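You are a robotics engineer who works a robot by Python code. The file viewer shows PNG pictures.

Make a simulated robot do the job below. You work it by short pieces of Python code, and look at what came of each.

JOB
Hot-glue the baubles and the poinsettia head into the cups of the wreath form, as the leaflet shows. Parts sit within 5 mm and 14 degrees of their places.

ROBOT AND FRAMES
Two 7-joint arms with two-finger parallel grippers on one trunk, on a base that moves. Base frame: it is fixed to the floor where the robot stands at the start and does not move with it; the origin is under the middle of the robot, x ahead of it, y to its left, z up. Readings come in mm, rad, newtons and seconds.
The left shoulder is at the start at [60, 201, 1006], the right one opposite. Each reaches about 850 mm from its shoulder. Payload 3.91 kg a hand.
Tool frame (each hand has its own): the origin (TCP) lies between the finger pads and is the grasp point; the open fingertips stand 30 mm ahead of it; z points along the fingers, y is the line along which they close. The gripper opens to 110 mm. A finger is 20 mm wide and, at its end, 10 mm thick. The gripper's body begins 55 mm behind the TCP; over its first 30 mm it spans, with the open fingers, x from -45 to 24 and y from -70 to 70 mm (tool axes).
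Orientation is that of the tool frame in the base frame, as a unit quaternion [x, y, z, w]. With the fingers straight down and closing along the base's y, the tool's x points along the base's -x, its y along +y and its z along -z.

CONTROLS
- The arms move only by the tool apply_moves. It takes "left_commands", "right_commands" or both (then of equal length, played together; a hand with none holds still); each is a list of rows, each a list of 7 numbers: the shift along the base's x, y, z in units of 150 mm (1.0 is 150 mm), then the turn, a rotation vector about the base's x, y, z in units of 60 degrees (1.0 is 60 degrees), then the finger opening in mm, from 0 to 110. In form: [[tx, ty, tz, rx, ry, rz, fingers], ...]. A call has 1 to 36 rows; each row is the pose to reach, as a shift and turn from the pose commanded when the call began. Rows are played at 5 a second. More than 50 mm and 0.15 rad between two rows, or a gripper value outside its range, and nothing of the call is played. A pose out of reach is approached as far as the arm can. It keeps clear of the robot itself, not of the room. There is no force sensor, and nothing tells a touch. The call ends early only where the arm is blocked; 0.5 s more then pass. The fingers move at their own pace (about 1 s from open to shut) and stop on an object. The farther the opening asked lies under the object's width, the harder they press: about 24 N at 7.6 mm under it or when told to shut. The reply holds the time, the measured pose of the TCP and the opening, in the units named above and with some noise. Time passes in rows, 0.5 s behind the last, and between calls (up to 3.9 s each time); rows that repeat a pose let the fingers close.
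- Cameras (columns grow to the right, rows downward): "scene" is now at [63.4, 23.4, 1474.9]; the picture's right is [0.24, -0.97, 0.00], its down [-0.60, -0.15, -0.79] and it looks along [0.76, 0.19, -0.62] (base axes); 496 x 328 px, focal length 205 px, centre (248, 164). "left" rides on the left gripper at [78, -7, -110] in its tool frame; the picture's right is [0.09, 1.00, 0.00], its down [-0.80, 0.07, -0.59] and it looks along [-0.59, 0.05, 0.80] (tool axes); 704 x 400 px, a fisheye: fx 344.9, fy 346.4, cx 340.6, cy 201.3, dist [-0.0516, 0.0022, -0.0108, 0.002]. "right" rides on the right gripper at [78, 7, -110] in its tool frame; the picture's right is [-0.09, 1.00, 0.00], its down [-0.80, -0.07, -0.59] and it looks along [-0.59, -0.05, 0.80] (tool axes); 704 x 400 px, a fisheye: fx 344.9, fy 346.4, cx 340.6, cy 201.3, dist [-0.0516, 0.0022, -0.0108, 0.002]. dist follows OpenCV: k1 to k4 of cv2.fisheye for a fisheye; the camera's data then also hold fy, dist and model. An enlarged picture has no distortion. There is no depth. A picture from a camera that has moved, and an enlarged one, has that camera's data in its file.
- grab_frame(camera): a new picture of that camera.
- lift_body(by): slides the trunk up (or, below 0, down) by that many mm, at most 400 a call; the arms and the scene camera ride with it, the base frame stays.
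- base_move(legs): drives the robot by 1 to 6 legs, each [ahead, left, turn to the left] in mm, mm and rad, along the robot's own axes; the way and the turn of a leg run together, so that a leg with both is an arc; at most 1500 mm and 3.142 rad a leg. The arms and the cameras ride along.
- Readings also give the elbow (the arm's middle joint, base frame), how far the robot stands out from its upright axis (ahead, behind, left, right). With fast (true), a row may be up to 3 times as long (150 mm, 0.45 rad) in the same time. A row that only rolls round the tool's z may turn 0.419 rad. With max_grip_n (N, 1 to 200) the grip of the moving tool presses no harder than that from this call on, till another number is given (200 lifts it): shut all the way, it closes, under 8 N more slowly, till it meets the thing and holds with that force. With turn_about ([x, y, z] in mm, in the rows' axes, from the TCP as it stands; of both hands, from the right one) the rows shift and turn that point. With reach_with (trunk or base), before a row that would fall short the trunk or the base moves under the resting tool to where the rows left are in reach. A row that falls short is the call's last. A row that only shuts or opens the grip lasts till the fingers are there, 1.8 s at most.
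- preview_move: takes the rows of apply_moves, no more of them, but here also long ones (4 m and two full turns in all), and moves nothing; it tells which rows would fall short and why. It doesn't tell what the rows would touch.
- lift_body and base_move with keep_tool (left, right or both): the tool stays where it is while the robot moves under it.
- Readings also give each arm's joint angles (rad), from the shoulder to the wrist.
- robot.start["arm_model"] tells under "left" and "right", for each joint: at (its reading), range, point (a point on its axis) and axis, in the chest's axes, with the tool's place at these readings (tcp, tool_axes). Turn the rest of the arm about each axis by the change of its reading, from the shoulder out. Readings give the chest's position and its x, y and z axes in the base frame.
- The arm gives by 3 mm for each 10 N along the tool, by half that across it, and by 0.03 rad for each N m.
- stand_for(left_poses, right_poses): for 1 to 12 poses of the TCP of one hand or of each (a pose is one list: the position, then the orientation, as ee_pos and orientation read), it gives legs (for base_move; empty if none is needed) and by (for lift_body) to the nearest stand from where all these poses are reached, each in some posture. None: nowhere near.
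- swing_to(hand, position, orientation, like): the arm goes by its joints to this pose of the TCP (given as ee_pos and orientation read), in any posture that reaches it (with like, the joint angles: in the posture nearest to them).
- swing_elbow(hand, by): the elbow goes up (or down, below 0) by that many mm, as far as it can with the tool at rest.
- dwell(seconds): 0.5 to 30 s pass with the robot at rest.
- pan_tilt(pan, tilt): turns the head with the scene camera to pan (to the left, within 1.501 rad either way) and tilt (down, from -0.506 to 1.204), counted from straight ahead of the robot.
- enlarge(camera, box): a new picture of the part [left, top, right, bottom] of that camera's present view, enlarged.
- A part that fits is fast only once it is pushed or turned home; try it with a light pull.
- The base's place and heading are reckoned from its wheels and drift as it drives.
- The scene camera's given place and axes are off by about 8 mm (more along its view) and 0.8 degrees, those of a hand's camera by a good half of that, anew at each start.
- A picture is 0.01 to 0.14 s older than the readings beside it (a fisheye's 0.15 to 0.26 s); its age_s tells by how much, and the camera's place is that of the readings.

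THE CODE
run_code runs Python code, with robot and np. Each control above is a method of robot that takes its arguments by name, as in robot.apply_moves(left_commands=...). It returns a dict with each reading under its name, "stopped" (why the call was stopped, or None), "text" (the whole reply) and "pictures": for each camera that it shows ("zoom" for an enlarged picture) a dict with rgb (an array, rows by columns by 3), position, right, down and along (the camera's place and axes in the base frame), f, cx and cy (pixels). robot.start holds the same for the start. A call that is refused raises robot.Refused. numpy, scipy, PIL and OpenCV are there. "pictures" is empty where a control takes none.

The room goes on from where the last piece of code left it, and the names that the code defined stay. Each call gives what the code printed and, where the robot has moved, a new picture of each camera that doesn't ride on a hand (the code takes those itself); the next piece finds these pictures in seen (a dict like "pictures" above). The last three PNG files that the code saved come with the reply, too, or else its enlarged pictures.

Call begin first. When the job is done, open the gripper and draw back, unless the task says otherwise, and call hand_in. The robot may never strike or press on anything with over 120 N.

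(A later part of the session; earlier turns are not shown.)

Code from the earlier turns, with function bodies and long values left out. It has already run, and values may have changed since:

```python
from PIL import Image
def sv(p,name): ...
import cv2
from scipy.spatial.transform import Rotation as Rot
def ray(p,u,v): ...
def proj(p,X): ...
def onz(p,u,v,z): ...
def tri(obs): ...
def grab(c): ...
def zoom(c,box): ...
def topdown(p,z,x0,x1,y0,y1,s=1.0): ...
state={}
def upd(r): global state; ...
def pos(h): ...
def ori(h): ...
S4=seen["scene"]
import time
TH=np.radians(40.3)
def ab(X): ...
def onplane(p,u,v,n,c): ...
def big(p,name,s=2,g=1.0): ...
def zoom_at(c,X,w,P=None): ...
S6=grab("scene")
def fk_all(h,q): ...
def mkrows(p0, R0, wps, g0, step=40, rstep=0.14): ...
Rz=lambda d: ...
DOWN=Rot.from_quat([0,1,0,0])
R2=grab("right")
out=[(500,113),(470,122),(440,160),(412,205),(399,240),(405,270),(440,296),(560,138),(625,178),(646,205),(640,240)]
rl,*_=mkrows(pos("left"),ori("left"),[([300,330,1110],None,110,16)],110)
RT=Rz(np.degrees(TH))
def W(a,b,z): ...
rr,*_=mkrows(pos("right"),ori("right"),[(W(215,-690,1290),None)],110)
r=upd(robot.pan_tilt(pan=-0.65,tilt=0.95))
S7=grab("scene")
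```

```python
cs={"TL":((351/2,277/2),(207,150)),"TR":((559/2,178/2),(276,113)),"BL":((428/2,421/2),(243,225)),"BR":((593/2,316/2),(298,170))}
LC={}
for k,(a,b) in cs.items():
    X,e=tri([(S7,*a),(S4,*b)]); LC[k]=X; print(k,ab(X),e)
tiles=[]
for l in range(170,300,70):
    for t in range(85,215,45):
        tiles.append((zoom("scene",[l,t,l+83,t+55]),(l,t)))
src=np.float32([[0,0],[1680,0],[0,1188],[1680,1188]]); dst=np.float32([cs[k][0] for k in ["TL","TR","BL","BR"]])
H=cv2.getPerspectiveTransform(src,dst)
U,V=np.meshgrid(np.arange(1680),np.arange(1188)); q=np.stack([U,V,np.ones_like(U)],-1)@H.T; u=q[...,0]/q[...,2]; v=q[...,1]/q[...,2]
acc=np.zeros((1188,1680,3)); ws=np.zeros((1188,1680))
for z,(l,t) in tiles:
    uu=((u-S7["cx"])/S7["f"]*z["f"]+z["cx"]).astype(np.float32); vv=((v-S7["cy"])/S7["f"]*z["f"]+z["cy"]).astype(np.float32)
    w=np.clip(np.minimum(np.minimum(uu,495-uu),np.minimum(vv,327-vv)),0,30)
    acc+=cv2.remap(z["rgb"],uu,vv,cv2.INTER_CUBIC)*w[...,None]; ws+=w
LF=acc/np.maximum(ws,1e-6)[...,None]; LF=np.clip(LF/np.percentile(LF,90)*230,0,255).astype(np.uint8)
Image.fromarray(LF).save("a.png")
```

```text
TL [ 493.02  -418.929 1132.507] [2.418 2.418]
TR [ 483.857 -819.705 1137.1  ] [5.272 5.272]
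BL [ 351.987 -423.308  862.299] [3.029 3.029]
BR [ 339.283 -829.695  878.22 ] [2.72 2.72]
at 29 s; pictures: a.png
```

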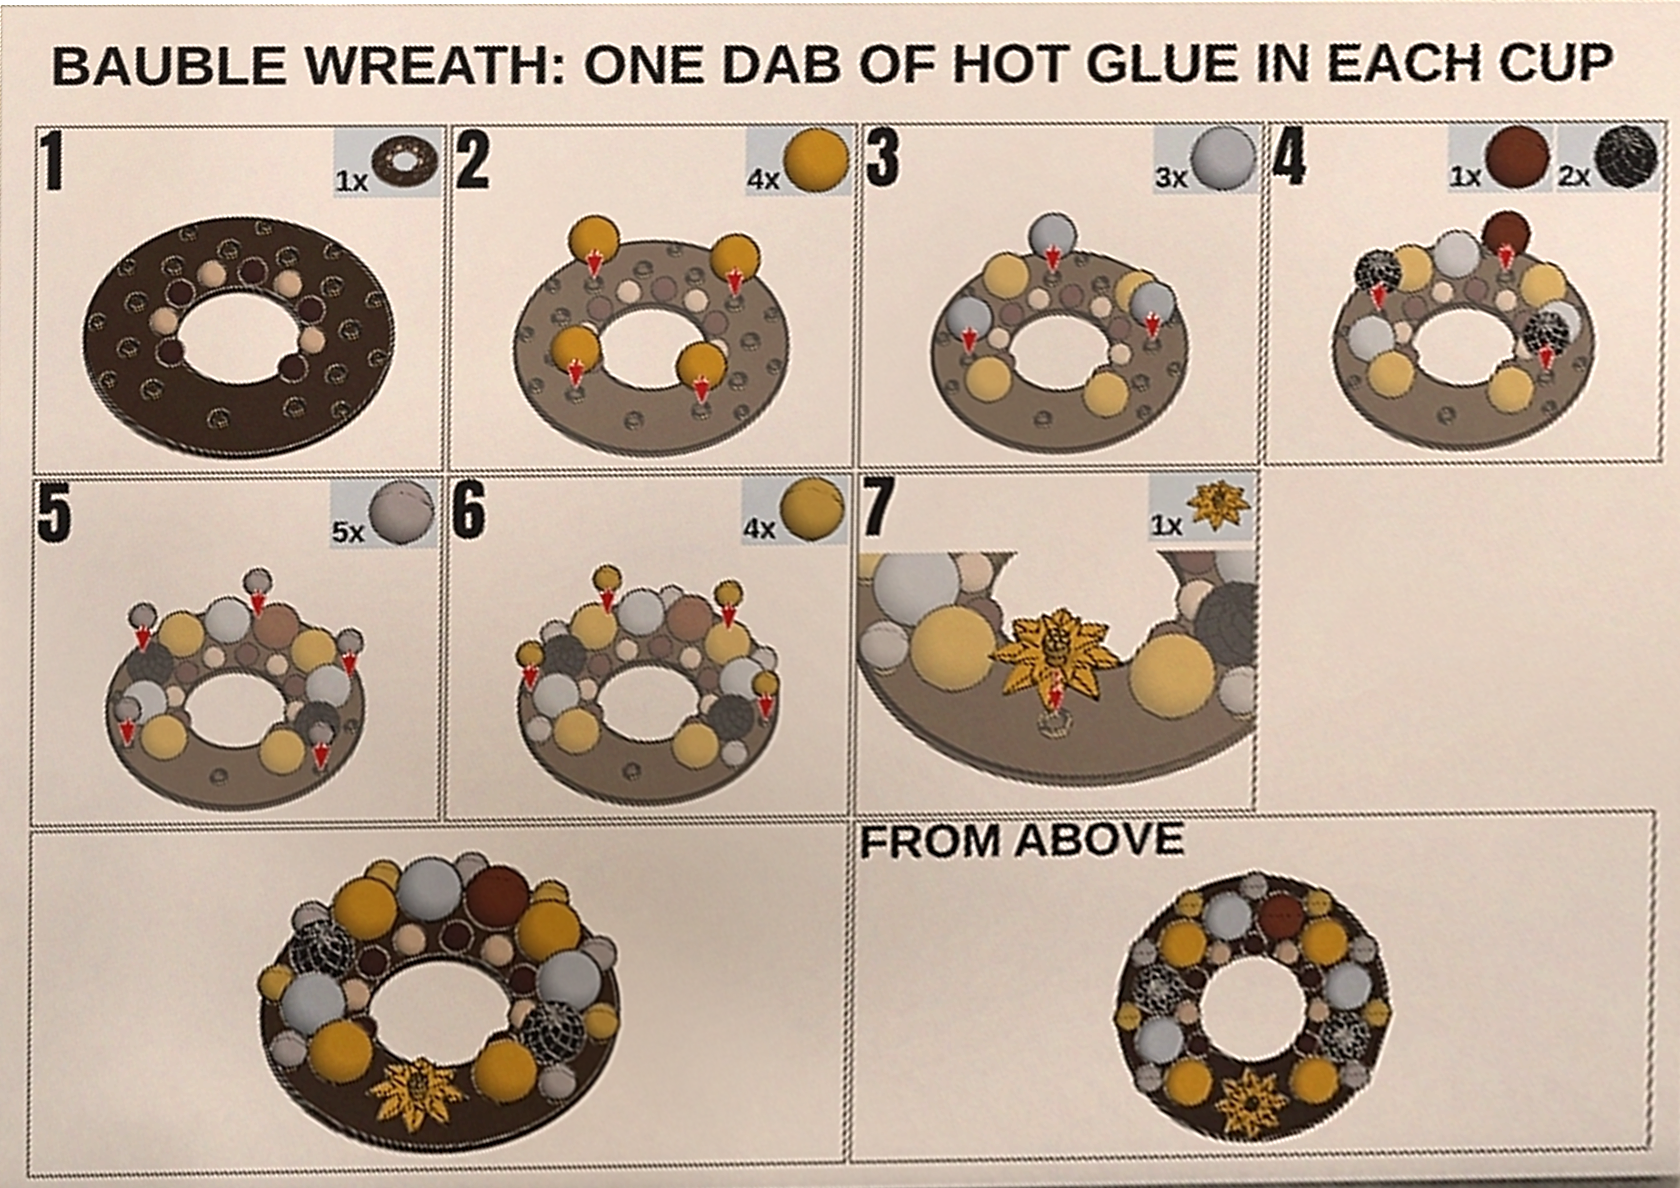

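```python
Image.fromarray(LF).save("leaflet_flat.jpg")
G={"left":110.,"right":110.}
CMD={}
def sync(h,n=1):
    P=[pos(h)];Q=[ori(h)]
    CMD[h]=[np.mean(P,0),Q[0]]
def HD(phi,tilt=0):  # fingers down, camera looks toward table heading phi; tilt leans fingers forward
    return Rz(np.degrees(TH)+phi)*Rot.from_euler("y",-tilt,degrees=True)*DOWN
def go(h,wps,step=40,rstep=0.14,**kw):
    p0,R0=CMD[h]; rows,pe,Re,ge=mkrows(p0,R0,wps,G[h],step,rstep)
    i=0; pb,Rb=p0,R0
    while i<len(rows):
        ch=rows[i:i+36]; out=[]
        for rw in ch:
            p=p0+np.array(rw[:3])*150; R=Rot.from_rotvec(np.array(rw[3:6])*np.pi/3)*R0
            out.append([float(x) for x in list((p-pb)/150)+list((R*Rb.inv()).as_rotvec()/(np.pi/3))+[rw[6]]])
        r=upd(robot.apply_moves(**{h+"_commands":out},**kw)); G[h]=ch[-1][6]
        if r.get("stopped"):
            sync(h); print(r["text"][:400]); return False
        pb,Rb=p,R; i+=36
    CMD[h]=[pe,Re]
    e=pos(h)-pe; er=(ori(h)*Re.inv()).magnitude()
    if np.linalg.norm(e)>4 or er>0.03: print("LAG",h,e,er)
    return True
def prev(h,wps,step=40):
    p0,R0=CMD[h]; rows,*_=mkrows(p0,R0,wps,G[h],step)
    return robot.preview_move(**{h+"_commands":[[float(x) for x in rw] for rw in rows]})
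def chain(h,q=None):
    t,Rt,pts,axs=fk_all(h,q if q is not None else state[h+"_joint angles"]); C=np.array(state["chest axes"]).T; c=np.array(state["chest position"])
    return [ab(C@p+c) for p in [pts[1],pts[3],pts[5],t]]
def basepose():
    x,y,th=state["robot x, y, heading"]; a,b,_=ab([x,y,0]); return np.array([a,b,np.degrees(th-TH)])
def drive(*poses,**kw):
    for a,b,hd in poses:
        x,y,th=state["robot x, y, heading"]; X=W(a,b,0); d=X[:2]-[x,y]; dth=np.radians(hd)+TH-th
        # straight shift first, then turn
        ah=d[0]*np.cos(th)+d[1]*np.sin(th); lf=-d[0]*np.sin(th)+d[1]*np.cos(th)
        legs=[]
        if np.hypot(ah,lf)>2: legs.append([float(ah),float(lf),0.])
        if abs(dth)>0.005: legs.append([0.,0.,float(dth)])
        if legs: r=upd(robot.base_move(legs=legs,**kw))
        if r.get("stopped"): break
    sync("left"); sync("right"); print("base",basepose())
def show():
    for h in ["left","right"]:
        print(h,"sh,el,wr,tcp",[tuple(int(x) for x in p) for p in chain(h)],"q",state[h+"_joint angles"],"grip",state[h+"_grip_width"])
    print("base",basepose(),"chest z",state["chest position"][2],"t",state["time_s"])
sync("left"); sync("right")
go("right",[(W(230,-520,1280),None)])
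drive((10,-340,-40)); show()
r=prev("left",[(W(600,-330,1080),HD(-60))]); print(r["text"]); print(r.keys())
upd(robot.pan_tilt(pan=0.4,tilt=0.8));
```

```text
base [  12.587 -341.224  -39.956]
left sh,el,wr,tcp [(184, -226, 1136), (187, -113, 1455), (450, -282, 1446), (449, -281, 1241)] q [0.361, -0.222, 0.234, 1.772, -0.297, 1.543, -0.131] grip 109.8
right sh,el,wr,tcp [(-75, -534, 1136), (-251, -544, 1424), (34, -655, 1485), (34, -656, 1280)] q [-0.119, -0.391, 0.269, 1.876, -0.237, 1.763, 0.332] grip 110.2
base [  12.587 -341.224  -39.956] chest z 1136.5 t 32.8
every row is in reach
dict_keys(['stopped', 'text', 'every row is in reach', 'pictures'])
at 34 s; pictures: scene
```

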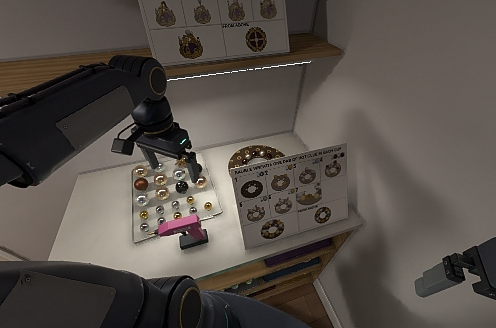

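```python
go("left",[(W(540,-290,1090),HD(-55)),(W(620,-340,1040),HD(-70))]); show()
A1=grab("left"); big(A1,"a.png",1.5,0.8)
```

```text
left sh,el,wr,tcp [(183, -225, 1135), (390, -188, 1400), (615, -339, 1245), (616, -339, 1040)] q [0.424, 0.452, 0.12, 1.571, -0.447, 1.049, -0.628] grip 109.8
right sh,el,wr,tcp [(-75, -533, 1135), (-251, -544, 1423), (34, -654, 1483), (34, -656, 1278)] q [-0.119, -0.389, 0.269, 1.876, -0.237, 1.763, 0.332] grip 110.2
base [  12.587 -341.224  -39.956] chest z 1135.2 t 37.2
at 37 s; pictures: scene, a.png
```

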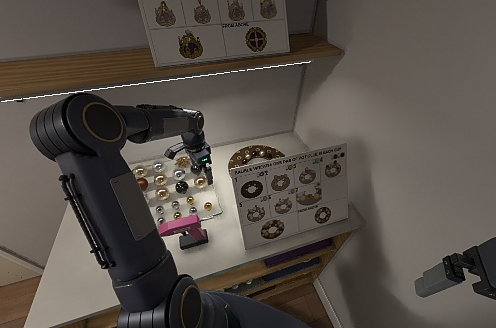

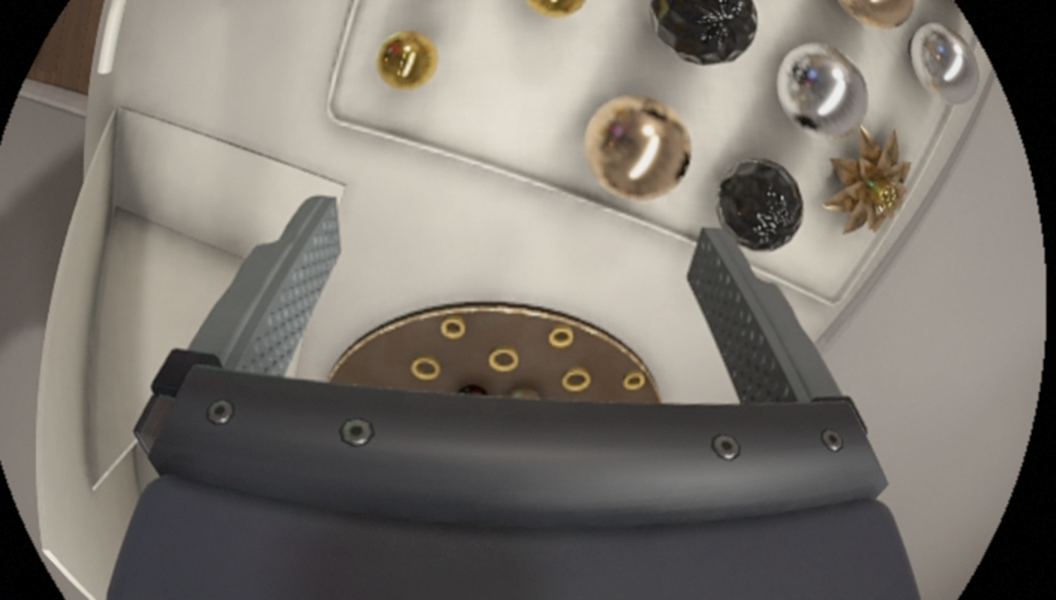

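```python
go("left",[(W(660,-410,1040),HD(-75,25))]); robot.dwell(seconds=0.5)
A2=grab("left"); big(A2,"a.png",1.5,0.8); show()
go("left",[(W(690,-440,1000),HD(-75,15))]); robot.dwell(seconds=0.5)
A3=grab("left"); big(A3,"b.png",1.5,0.8); show()
```

```text
left sh,el,wr,tcp [(184, -225, 1135), (411, -167, 1378), (634, -326, 1227), (657, -410, 1041)] q [0.611, 0.518, 0.316, 1.525, -0.159, 0.759, -0.939] grip 109.8
right sh,el,wr,tcp [(-75, -533, 1135), (-251, -544, 1423), (34, -654, 1484), (33, -656, 1279)] q [-0.119, -0.391, 0.269, 1.876, -0.237, 1.763, 0.332] grip 110.2
base [  12.587 -341.224  -39.956] chest z 1135.2 t 38.6
left sh,el,wr,tcp [(184, -225, 1135), (450, -222, 1343), (673, -388, 1199), (687, -439, 1001)] q [0.428, 0.717, 0.188, 1.293, -0.314, 0.894, -0.784] grip 109.8
right sh,el,wr,tcp [(-75, -533, 1135), (-251, -544, 1423), (33, -654, 1484), (33, -655, 1279)] q [-0.12, -0.393, 0.269, 1.876, -0.237, 1.765, 0.332] grip 110.2
base [  12.587 -341.224  -39.956] chest z 1135.3 t 40.0
at 40 s; pictures: scene, a.png, b.png
```

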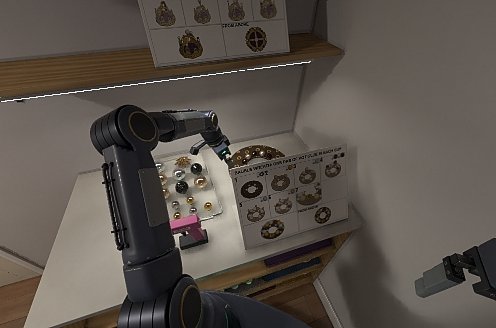

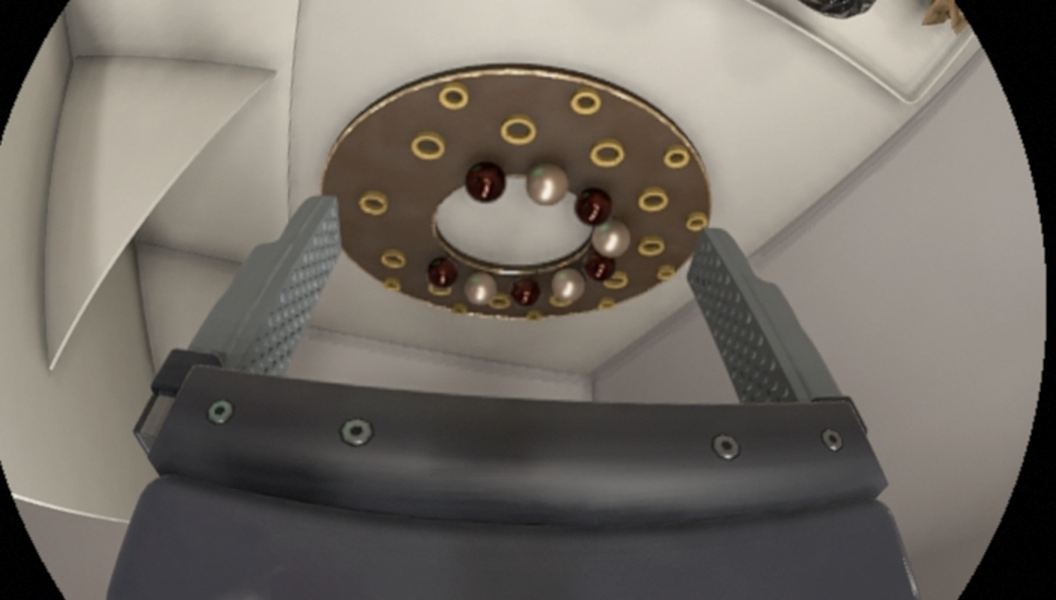

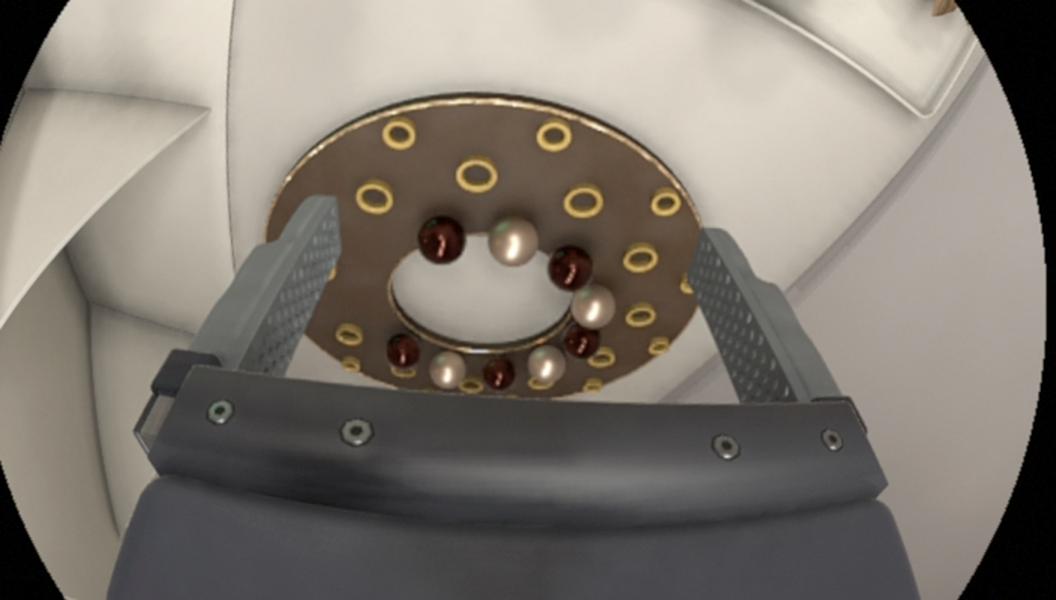

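```python
obs={"L0":[(A1,426,368),(A2,428,146),(A3,374,198)],"L1":[(A1,503,359),(A2,518,130),(A3,476,175)],"L2":[(A1,576,379),(A2,607,153),(A3,583,202)],
"S0":[(A1,453,328),(A2,453,97),(A3,399,135)],"S1":[(A1,561,337),(A2,585,103),(A3,554,137)],"S2":[(A1,634,380),(A2,677,157),(A3,665,203)],"L3":[(A2,653,200),(A3,640,258)],"L4":[(A2,651,246),(A3,640,315)],"L9":[(A2,393,259),(A3,348,334)]}
for k,o in obs.items():
    X,e=tri([(p,u/1.5+0.0,v/1.5) for p,u,v in o]); print(k,ab(X),e)
def tdown(p,z,a0,a1,b0,b1,s=2.0):
    A,B=np.meshgrid(np.arange(a1,a0,-1/s),np.arange(b1,b0,-1/s),indexing="ij")
    X=RT.apply(np.stack([A,B,np.full_like(A,z)],-1).reshape(-1,3)).reshape(A.shape+(3,))
    uv=proj(p,X).astype(np.float32)
    return cv2.remap(p["rgb"],uv[...,0],uv[...,1],cv2.INTER_CUBIC)
Z=zoom("left",[160,45,490,280]); big(Z,"b.png",1.5,0.9)
Image.fromarray(tdown(Z,870,500,900,-780,-380,2.2)).save("a.png")
```

```text
L0 [ 641.848 -540.257  871.034] [1.315 2.148 0.939]
L1 [ 692.283 -510.517  866.37 ] [1.551 1.959 0.625]
L2 [ 757.746 -513.783  857.537] [1.402 1.725 0.559]
S0 [ 646.731 -495.351  870.255] [1.487 1.813 0.482]
S1 [ 721.216 -473.129  866.724] [1.599 1.474 0.22 ]
S2 [ 802.434 -494.207  858.945] [1.906 1.924 0.216]
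L3 [ 816.853 -546.304  852.692] [0.866 0.866]
L4 [ 856.565 -610.122  844.35 ] [1.081 1.081]
L9 [ 641.541 -661.803  883.789] [1.067 1.067]
at 40 s; pictures: b.png, a.png
```

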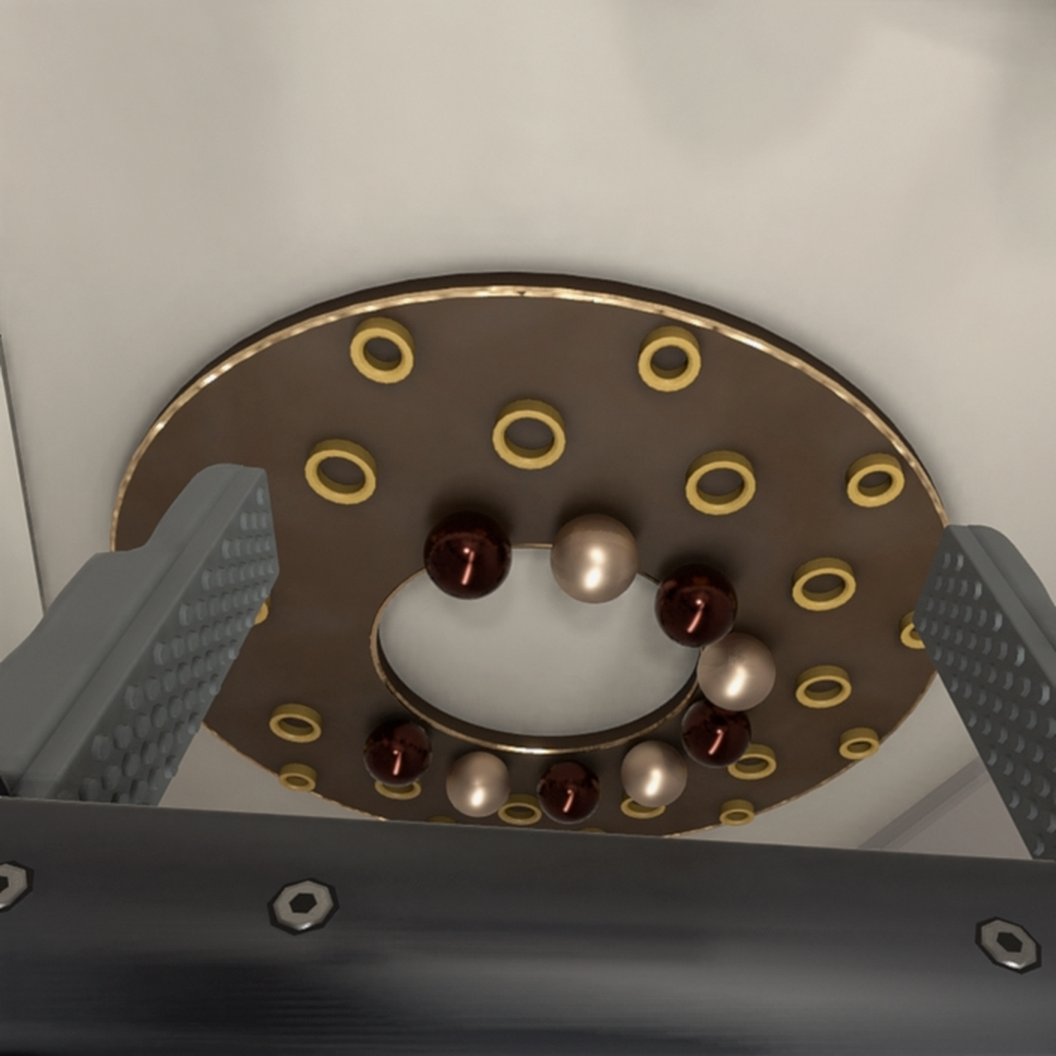

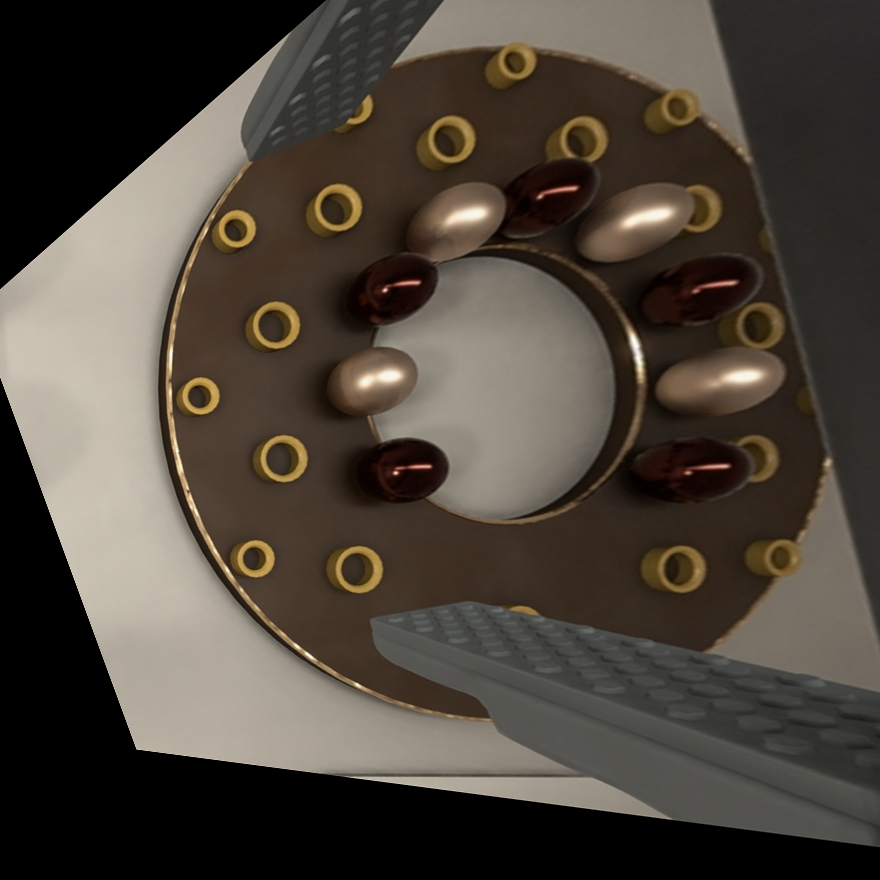

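```python
P=[]
for i in range(8):
    r=upd(robot.dwell(seconds=0.5)); p=grab("left"); p2=grab("left")
    print(pos("left"),state["left_orientation"],p["position"],p2["position"],p["along"],state["robot x, y, heading"],state["time_s"])
print(CMD["left"][0],CMD["left"][1].as_quat())
t0=time.time(); Z=zoom("left",[260,60,377,177]); print(time.time()-t0,Z["f"],Z["rgb"].shape,{k:v for k,v in Z.items() if k!="rgb"}); big(Z,"a.png",1.2)
```

```text
[ 809.8  110.8 1000.9] [0.296, 0.946, -0.038, 0.125] [ 722.4  163.  1087.3] [ 722.4  163.  1087.3] [ 0.672 -0.402 -0.621] [230.3, -252.1, 0.006] 41.0
[ 809.8  110.8 1000.9] [0.296, 0.946, -0.038, 0.125] [ 722.4  163.  1087.3] [ 722.4  163.  1087.3] [ 0.672 -0.402 -0.621] [230.3, -252.1, 0.006] 41.5
[ 809.8  110.8 1000.9] [0.296, 0.946, -0.038, 0.125] [ 722.4  163.  1087.3] [ 722.4  163.  1087.3] [ 0.672 -0.402 -0.621] [230.3, -252.1, 0.006] 42.0
[ 809.8  110.8 1000.9] [0.296, 0.946, -0.038, 0.125] [ 722.4  163.  1087.3] [ 722.4  163.  1087.3] [ 0.672 -0.402 -0.621] [230.3, -252.1, 0.006] 42.5
[ 809.8  110.8 1000.9] [0.296, 0.946, -0.038, 0.125] [ 722.4  163.  1087.3] [ 722.4  163.  1087.3] [ 0.672 -0.402 -0.621] [230.3, -252.1, 0.006] 43.0
[ 809.8  110.8 1000.9] [0.296, 0.946, -0.038, 0.125] [ 722.4  163.  1087.3] [ 722.4  163.  1087.3] [ 0.672 -0.402 -0.621] [230.3, -252.1, 0.006] 43.5
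[ 809.8  110.8 1000.9] [0.296, 0.946, -0.038, 0.125] [ 722.4  163.  1087.3] [ 722.4  163.  1087.3] [ 0.672 -0.402 -0.621] [230.3, -252.1, 0.006] 44.0
[ 809.8  110.8 1000.9] [0.296, 0.946, -0.038, 0.125] [ 722.4  163.  1087.3] [ 722.4  163.  1087.3] [ 0.672 -0.402 -0.621] [230.3, -252.1, 0.006] 44.5
[ 810.829  110.711 1000.   ] [ 0.296  0.946 -0.039  0.125]
1.782914161682129 1871.5 (704, 704, 3) {'position': array([ 722.4,  163. , 1087.3]), 'right': array([ 0.499,  0.867, -0.022]), 'down': array([ 0.547, -0.295,  0.783]), 'along': array([ 0.672, -0.402, -0.621]), 'f': 1871.5, 'cx': 485.3, 'cy': 835.9, 'age_s': 0.174}
at 45 s; pictures: scene, a.png
```

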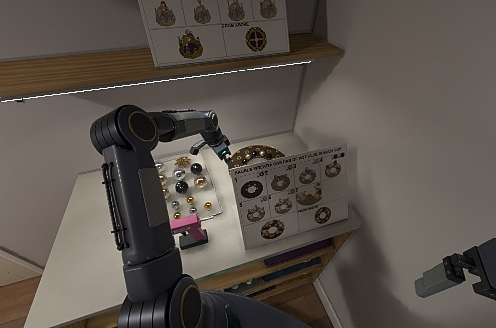

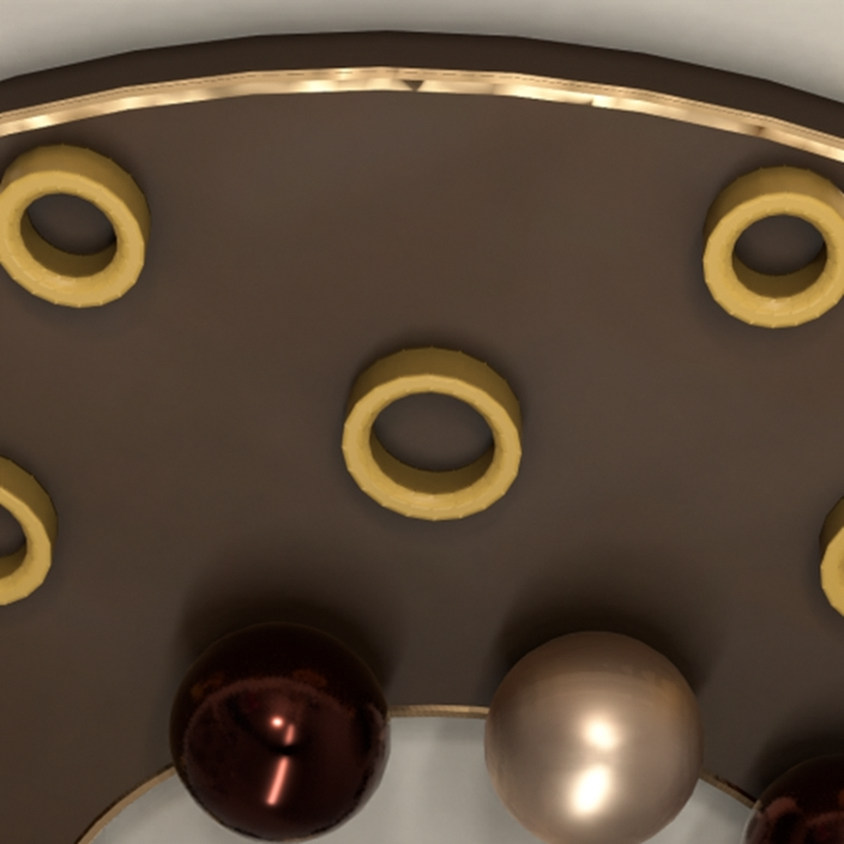

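```python
from scipy.optimize import least_squares
from scipy import ndimage as ndi
names=["L%d"%i for i in range(10)]+["S%d"%i for i in range(9)]+["P"]
GEO=dict(RL=110.,RS=143.,a0=41.,RP=108.)
def cups_local(g=None):
    g=g or GEO; da=(360-2*g["a0"])/9; D={}
    # wreath frame: poinsettia along -x, L0 toward +y
    f=lambda R,t: np.array([-R*np.cos(np.radians(t)),R*np.sin(np.radians(t)),0])
    for i in range(10): D["L%d"%i]=f(g["RL"],g["a0"]+da*i)
    for i in range(9): D["S%d"%i]=f(g["RS"],g["a0"]+da*(i+.5))
    D["P"]=f(g["RP"],0); return D
def cups_world(wp,g=None):  # wp=(a,b,z_mid_of_ring,yaw deg) in table frame
    R=Rz(wp[3]); return {k:W(*(R.apply(v)+np.array(wp[:3]))) for k,v in cups_local(g).items()}
def ring_sil(p,X,r,h=5.):
    t=np.linspace(0,2*np.pi,48,endpoint=False); c=np.stack([r*np.cos(t),r*np.sin(t),0*t],-1)
    uv=proj(p,np.vstack([X+c+[0,0,h/2],X+c-[0,0,h/2]])).astype(np.float32)
    hull=cv2.convexHull(uv); M=cv2.moments(hull); return np.array([M["m10"],M["m01"]])/M["m00"],M["m00"],hull
RO={"L":11.,"S":8.7,"P":10.}
def blobs(p):
    up=3 if p.get("model")=="fisheye" else 1
    a=p["rgb"].astype(np.float32)
    if up>1: a=cv2.resize(a,None,fx=up,fy=up,interpolation=cv2.INTER_CUBIC)
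    a=cv2.GaussianBlur(a,(0,0),1.0)
    y=a[...,1]-a[...,2]; m=((y>YT[0])&(a[...,2]<YT[1]*a[...,1])&(a[...,1]>0.66*a[...,0])).astype(np.uint8)
    m=cv2.morphologyEx(m,cv2.MORPH_OPEN,np.ones((3,3),np.uint8))
    cs,_=cv2.findContours(m,cv2.RETR_EXTERNAL,cv2.CHAIN_APPROX_NONE); out=[]
    for c in cs:
        if len(c)<25: continue
        x,yv,w,h=cv2.boundingRect(c)
        if x<=1 or yv<=1 or x+w>=m.shape[1]-1 or yv+h>=m.shape[0]-1: continue
        hl=cv2.convexHull(c); M=cv2.moments(hl)
        if M["m00"]<50: continue
        out.append(((np.array([M["m10"],M["m01"]])/M["m00"]+.5)/up-.5,M["m00"]/up**2,cv2.contourArea(c)/M["m00"]))
    return out
YT=[35,0.72]
def match(p,CW,tolmm=14,atol=0.2,keys=None):
    B=blobs(p); res={}
    for k,X in CW.items():
        if keys is not None and k not in keys: continue
        if (X-p["position"])@p["along"]<30: continue
        c,A,_=ring_sil(p,X,RO[k[0]]); sc=p["f"]/np.linalg.norm(X-p["position"])
        best=None
        for uv,a,sol in B:
            d=np.linalg.norm(uv-c)/sc
            if d<tolmm and abs(a/A-1)<atol and sol>0.93 and (best is None or d<best[0]): best=(d,uv-(c-proj(p,X)),a/A)
        if best: res[k]=(best[1],best[2])
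    return res
WP=np.array([725,-610,870,0.])
for p in [A1,A2,A3]:
    m=match(p,cups_world(WP),atol=.35); print({k:round(v[1],2) for k,v in m.items()})
```

```text
{'L0': 0.79, 'L1': 0.85, 'L2': 0.85, 'S0': 0.83, 'S1': 0.9, 'S2': 0.84}
{'L0': 0.85, 'L1': 0.86, 'L2': 0.87, 'L3': 0.83, 'L4': 0.69, 'S0': 0.88, 'S1': 0.88, 'S2': 0.84, 'S3': 0.74, 'P': 0.9}
{'L0': 0.89, 'L1': 0.89, 'L2': 0.89, 'L3': 0.87, 'L4': 0.81, 'L9': 0.72, 'S0': 0.92, 'S1': 0.93, 'S2': 0.91, 'S4': 0.76}
at 45 s; pictures: none, as the robot has not moved
```

```python
CAL={"left":[A1,A2,A3],"right":[]}
for (a,b,z,ph,tl) in [(700,-470,1040,-100,10),(700,-490,980,-50,0),(700,-490,1030,-10,0),(700,-470,970,10,0),(690,-470,960,-70,0)]:
    print(prev("left",[(W(a,b,z),HD(ph,tl))])["text"])
    go("left",[(W(a,b,z),HD(ph,tl))]); upd(robot.dwell(seconds=0.5)); p=grab("left"); CAL["left"].append(p)
    print([tuple(int(x) for x in q) for q in chain("left")], {k:round(v[1],2) for k,v in match(p,cups_world(WP),atol=.35).items()})
big(CAL["left"][-2],"a.png",1.5)
```

```text
every row is in reach
[(184, -225, 1135), (463, -250, 1324), (701, -434, 1243), (696, -470, 1041)] {'L0': 0.89, 'L1': 0.88, 'L2': 0.89, 'L3': 0.86, 'L4': 0.81, 'L9': 0.73, 'S0': 0.92, 'S1': 0.91, 'S2': 0.9, 'S3': 0.86, 'S4': 0.7, 'P': 0.97}
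every row is in reach
[(186, -226, 1135), (469, -311, 1299), (697, -490, 1185), (698, -490, 980)] {'L0': 0.91, 'L1': 0.92, 'L2': 0.87, 'L3': 0.85, 'S0': 0.94, 'S1': 0.91, 'S2': 0.88, 'S3': 0.8, 'P': 1.01}
every row is in reach
[(186, -226, 1135), (452, -320, 1322), (698, -490, 1235), (698, -490, 1030)] {'L0': 0.95, 'L1': 0.92, 'L2': 0.92, 'L3': 0.89, 'L4': 0.86, 'L7': 0.7, 'L9': 0.84, 'S0': 0.98, 'S1': 0.97, 'S2': 0.93, 'S3': 0.85, 'S4': 0.78, 'S8': 0.74}
every row is in reach
[(186, -226, 1135), (459, -322, 1310), (698, -471, 1175), (699, -471, 970)] {'L1': 0.83, 'L2': 0.9, 'L3': 0.86, 'L5': 0.74, 'S1': 0.89, 'S2': 0.88, 'S3': 0.81, 'S5': 0.71}
every row is in reach
[(186, -226, 1135), (472, -292, 1302), (688, -470, 1165), (689, -470, 960)] {'L1': 0.88, 'L2': 0.82, 'L3': 0.81, 'S0': 0.89, 'S1': 0.89, 'S3': 0.75}
at 55 s; pictures: scene, a.png
```

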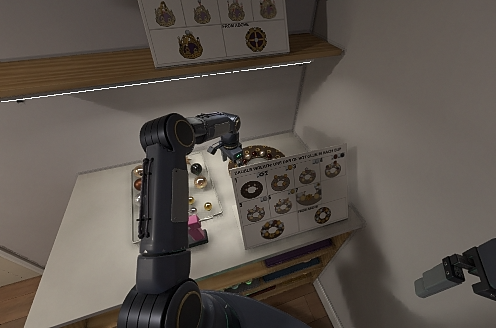

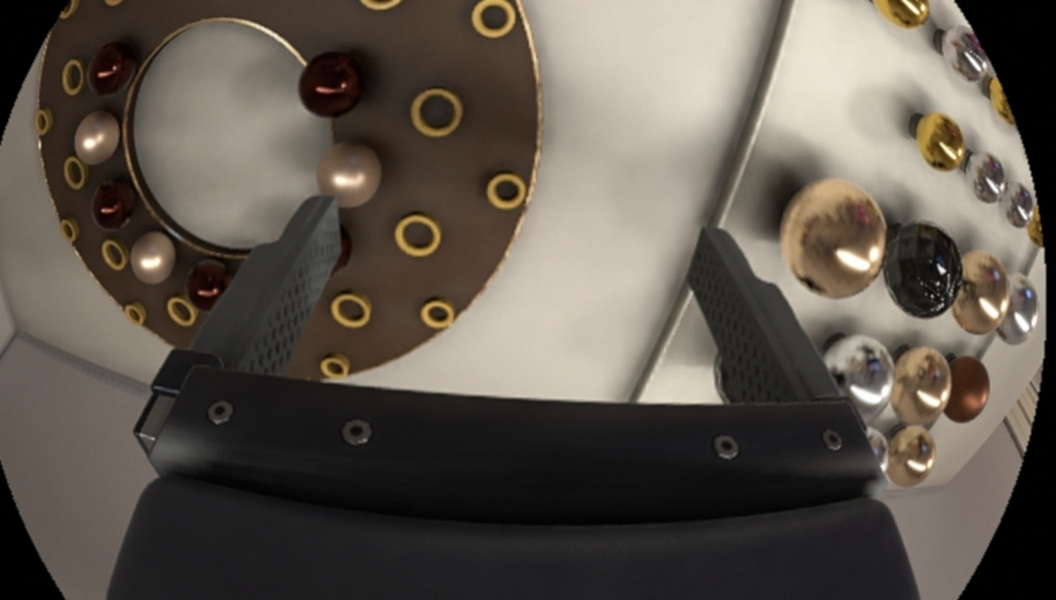

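```python
CC={"left":np.zeros(6),"right":np.zeros(6),"scene":np.zeros(6)}
def corr(p,c):
    M=np.array([p["right"],p["down"],p["along"]]).T
    U,_,Vt=np.linalg.svd(M); M=U@Vt
    q=dict(p); q["position"]=np.array(p["position"])+M@c[:3]; M2=M@Rot.from_rotvec(np.radians(c[3:6])).as_matrix()
    q["right"],q["down"],q["along"]=M2.T; return q
RO={"L":10.6,"S":8.5,"P":10.6}
def BA(views,WP0,g0,c0,pervw=True):
    obs=[match(corr(p,c0),cups_world(WP0,g0),atol=.22) for p in views]; n=len(views)
    def un(x): return x[:6],x[6:10],dict(RL=x[10],RS=x[11],a0=x[12],RP=x[13])
    def f(x):
        c,wp,g=un(x); CW=cups_world(wp,g); R=[]
        for i,(p,o) in enumerate(zip(views,obs)):
            e=x[14+6*i:20+6*i]; q=corr(p,c+e)
            for k,(uv,_) in o.items(): R+=list((proj(q,CW[k])-uv)/0.3)
            R+=list(e[:3]/0.4)+list(e[3:]/0.08)
        R+=list(c[:3]/5)+list(c[3:]/0.5)
        return np.array(R)
    x0=np.r_[c0,WP0,[g0[k] for k in ["RL","RS","a0","RP"]],np.zeros(6*n)]
    s=least_squares(f,x0,loss="soft_l1"); c,wp,g=un(s.x)
    cov=np.linalg.inv(s.jac.T@s.jac); print("cam",c,"+-",np.sqrt(np.diag(cov))[:6]); print("wp",wp,"+-",np.sqrt(np.diag(cov))[6:10],g,"rms",np.sqrt(np.mean(s.fun**2)))
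    print(s.x[14:].reshape(-1,6))
    CW=cups_world(wp,g)
    for i,(p,o) in enumerate(zip(views,obs)):
        q=corr(p,c+s.x[14+6*i:20+6*i]); print({k:round(float(np.linalg.norm(proj(q,CW[k])-uv)),1) for k,(uv,_) in o.items()})
    return c,wp,g
c,WP,g=BA(CAL["left"],WP,GEO,CC["left"])
```

```text
cam [-2.948 -0.215  3.834 -0.638  0.192 -0.037] +- [0.644 1.259 1.616 0.091 0.182 0.188]
wp [ 724.403 -610.916  876.657    0.241] +- [0.782 0.858 1.778 0.253] {'RL': np.float64(109.27483589196434), 'RS': np.float64(140.0737380565264), 'a0': np.float64(40.45740129600765), 'RP': np.float64(109.45745055058727)} rms 0.47032804518747956
[[ 0.293 -0.168  0.074  0.051  0.096  0.003]
 [-0.717  0.397  0.025 -0.075 -0.148  0.005]
 [-0.252 -0.083 -0.081  0.005 -0.009 -0.021]
 [ 0.131 -0.173 -0.489  0.035  0.045  0.022]
 [-0.117 -0.011  0.498 -0.003 -0.033 -0.014]
 [ 0.465 -0.093  0.147  0.023  0.1   -0.039]
 [-0.14  -0.008 -0.426 -0.024 -0.058  0.023]
 [ 0.134  0.267  0.166 -0.035 -0.001  0.017]]
{'L0': 0.2, 'L1': 0.1, 'L2': 0.1, 'S0': 0.1, 'S1': 0.1, 'S2': 0.0}
{'L0': 0.0, 'L1': 0.0, 'L2': 0.0, 'L3': 0.1, 'S0': 0.2, 'S1': 0.0, 'S2': 0.1, 'P': 0.2}
{'L0': 0.0, 'L1': 0.1, 'L2': 0.1, 'L3': 0.1, 'L4': 0.1, 'S0': 0.1, 'S1': 0.1, 'S2': 0.1, 'S4': 0.3}
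{'L0': 0.1, 'L1': 0.1, 'L2': 0.1, 'L3': 0.1, 'L4': 0.1, 'S0': 0.1, 'S1': 0.2, 'S2': 0.0, 'S3': 0.2, 'P': 0.1}
{'L0': 0.2, 'L1': 0.2, 'L2': 0.1, 'L3': 0.1, 'S0': 0.0, 'S1': 0.2, 'S2': 0.1, 'S3': 0.1, 'P': 0.0}
{'L0': 0.1, 'L1': 0.1, 'L2': 0.1, 'L3': 0.2, 'L4': 0.2, 'L9': 0.1, 'S0': 0.1, 'S1': 0.2, 'S2': 0.2, 'S3': 0.1, 'S4': 0.3}
{'L1': 0.2, 'L2': 0.0, 'L3': 0.1, 'L5': 0.2, 'S1': 0.0, 'S2': 0.1, 'S3': 0.5}
{'L1': 0.2, 'L2': 0.1, 'L3': 0.1, 'S0': 0.1, 'S1': 0.0, 'S3': 0.3}
at 55 s; pictures: none, as the robot has not moved
```

```python
CC["left"]=c; GEO=g
go("left",[(W(690,-440,1000),HD(-20))])
def toolcam(p,h):
    # express camera in the tool frame using current readings
    R=ori(h); t=pos(h); q=dict(p); q["position"]=R.inv().apply(np.array(p["position"])-t)
    for k in ["right","down","along"]: q[k]=R.inv().apply(p[k])
    return q
def mark(p,pts,name,s=1.5,g=0.8,col=(255,0,0),r=3):
    a=(np.clip(p["rgb"]/255.,0,1)**g*255).astype(np.uint8); a=cv2.resize(a,None,fx=s,fy=s,interpolation=cv2.INTER_CUBIC)
    for X in pts:
        u,v=(proj(p,X)+.5)*s-.5; cv2.circle(a,(int(round(u*16)),int(round(v*16))),r*16,col,1,cv2.LINE_AA,4)
    if name: Image.fromarray(a).save(name)
    return a
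FT={}
for w,nm in [(60,"a.png"),(20,"b.png")]:
    go("left",[(None,None,w,3)]); upd(robot.dwell(seconds=0.5))
    Z=zoom("left",[250,60,450,260]) if w==60 else zoom("left",[285,90,405,210])
    gw=state["left_grip_width"]; FT[w]=(toolcam(Z,"left"),gw); q=corr(FT[w][0],CC["left"])
    print(gw,FT[w][0]["position"],q["position"])
    mark(q,[[x,y*gw/2,z] for x in (10,-10) for y in (1,-1) for z in (30,0)],nm,g=0.6)
```

```text
59.5 [  78.599   -6.681 -108.882] [  76.237   -9.428 -105.673]
19.8 [  78.793   -6.985 -108.789] [  76.426   -9.728 -105.578]
at 61 s; pictures: scene, a.png, b.png
```

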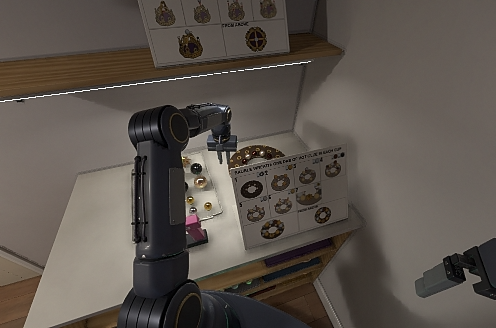

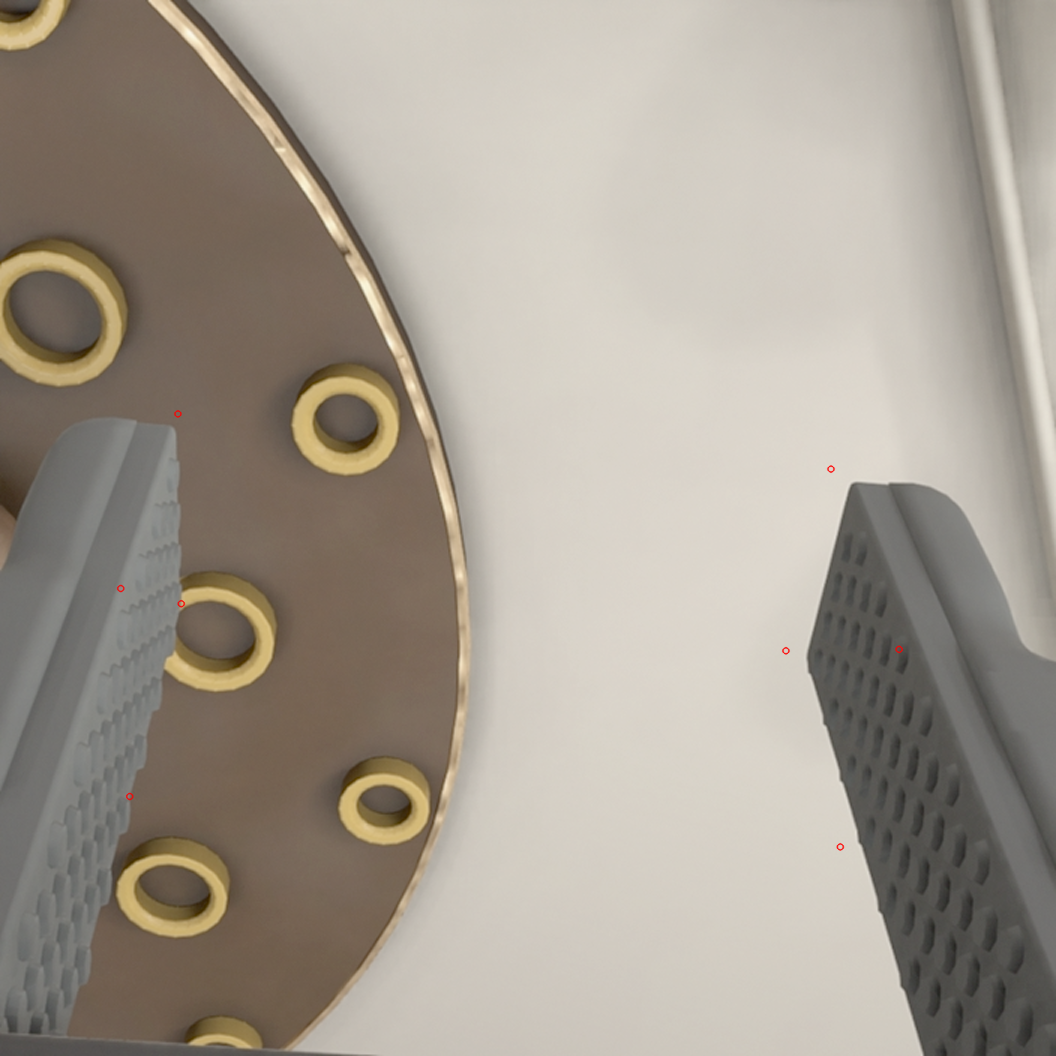

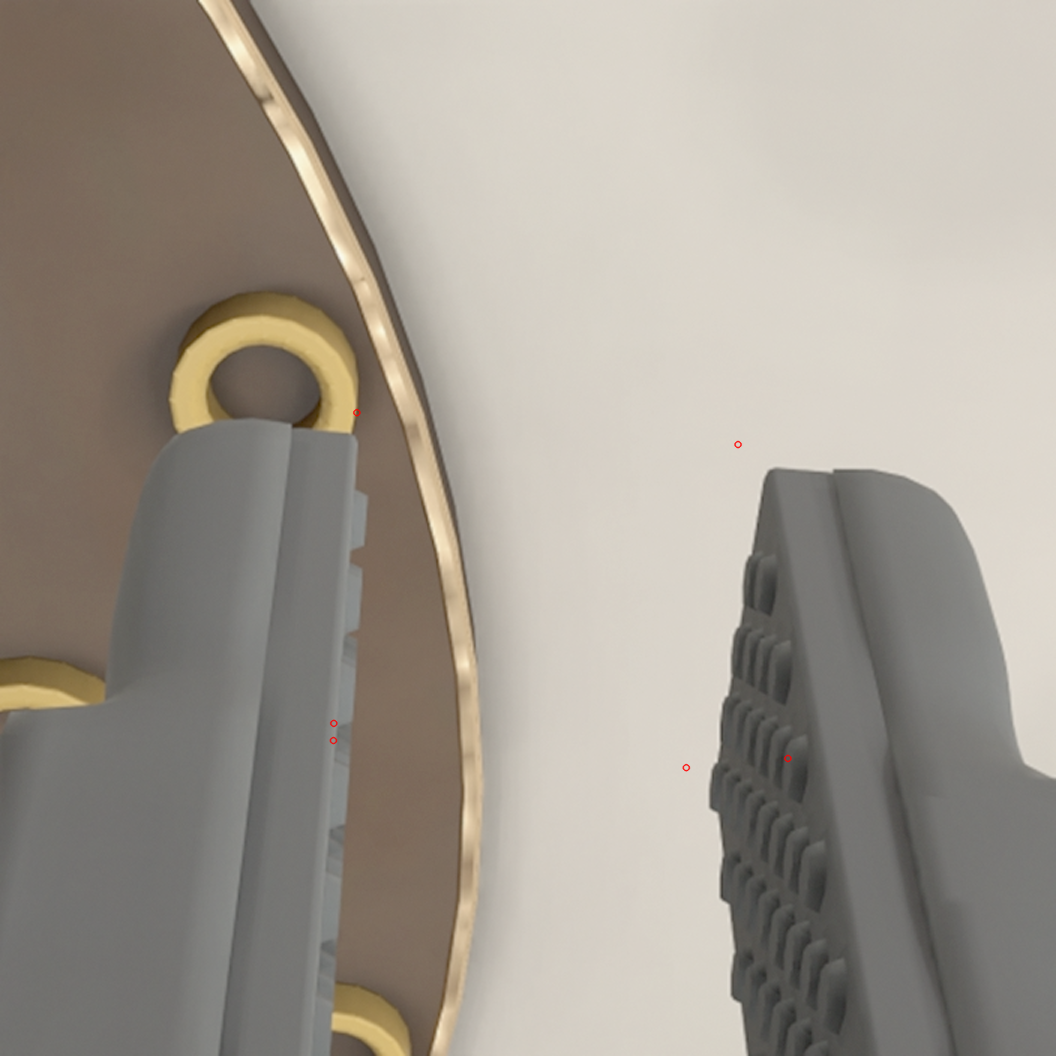

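```python
go("left",[(W(700,-470,990),HD(-60,10),110)]); upd(robot.dwell(seconds=1))
Z=corr(zoom("left",[150,0,480,270]),CC["left"])
def circ(c,r,z,n=90): 
    return [W(c[0]+r*np.cos(t),c[1]+r*np.sin(t),z) for t in np.linspace(0,2*np.pi,n,endpoint=False)]
zt=WP[2]-2.5
mark(Z,circ(WP,150,zt)+circ(WP,150,zt-8)+circ(WP,60,zt,40)+circ(WP,60,zt-8,40)+list(cups_world(WP).values()),"a.png",2,r=2)
Z2=corr(zoom("left",[250,150,370,270]),CC["left"])
mark(Z2,circ(WP,150,zt)+circ(WP,150,zt-8)+circ(WP,60,zt,40)+circ(WP,60,zt-8,40)+list(cups_world(WP).values()),"b.png",1.5,r=2);
```

```text
at 63 s; pictures: scene, a.png, b.png
```

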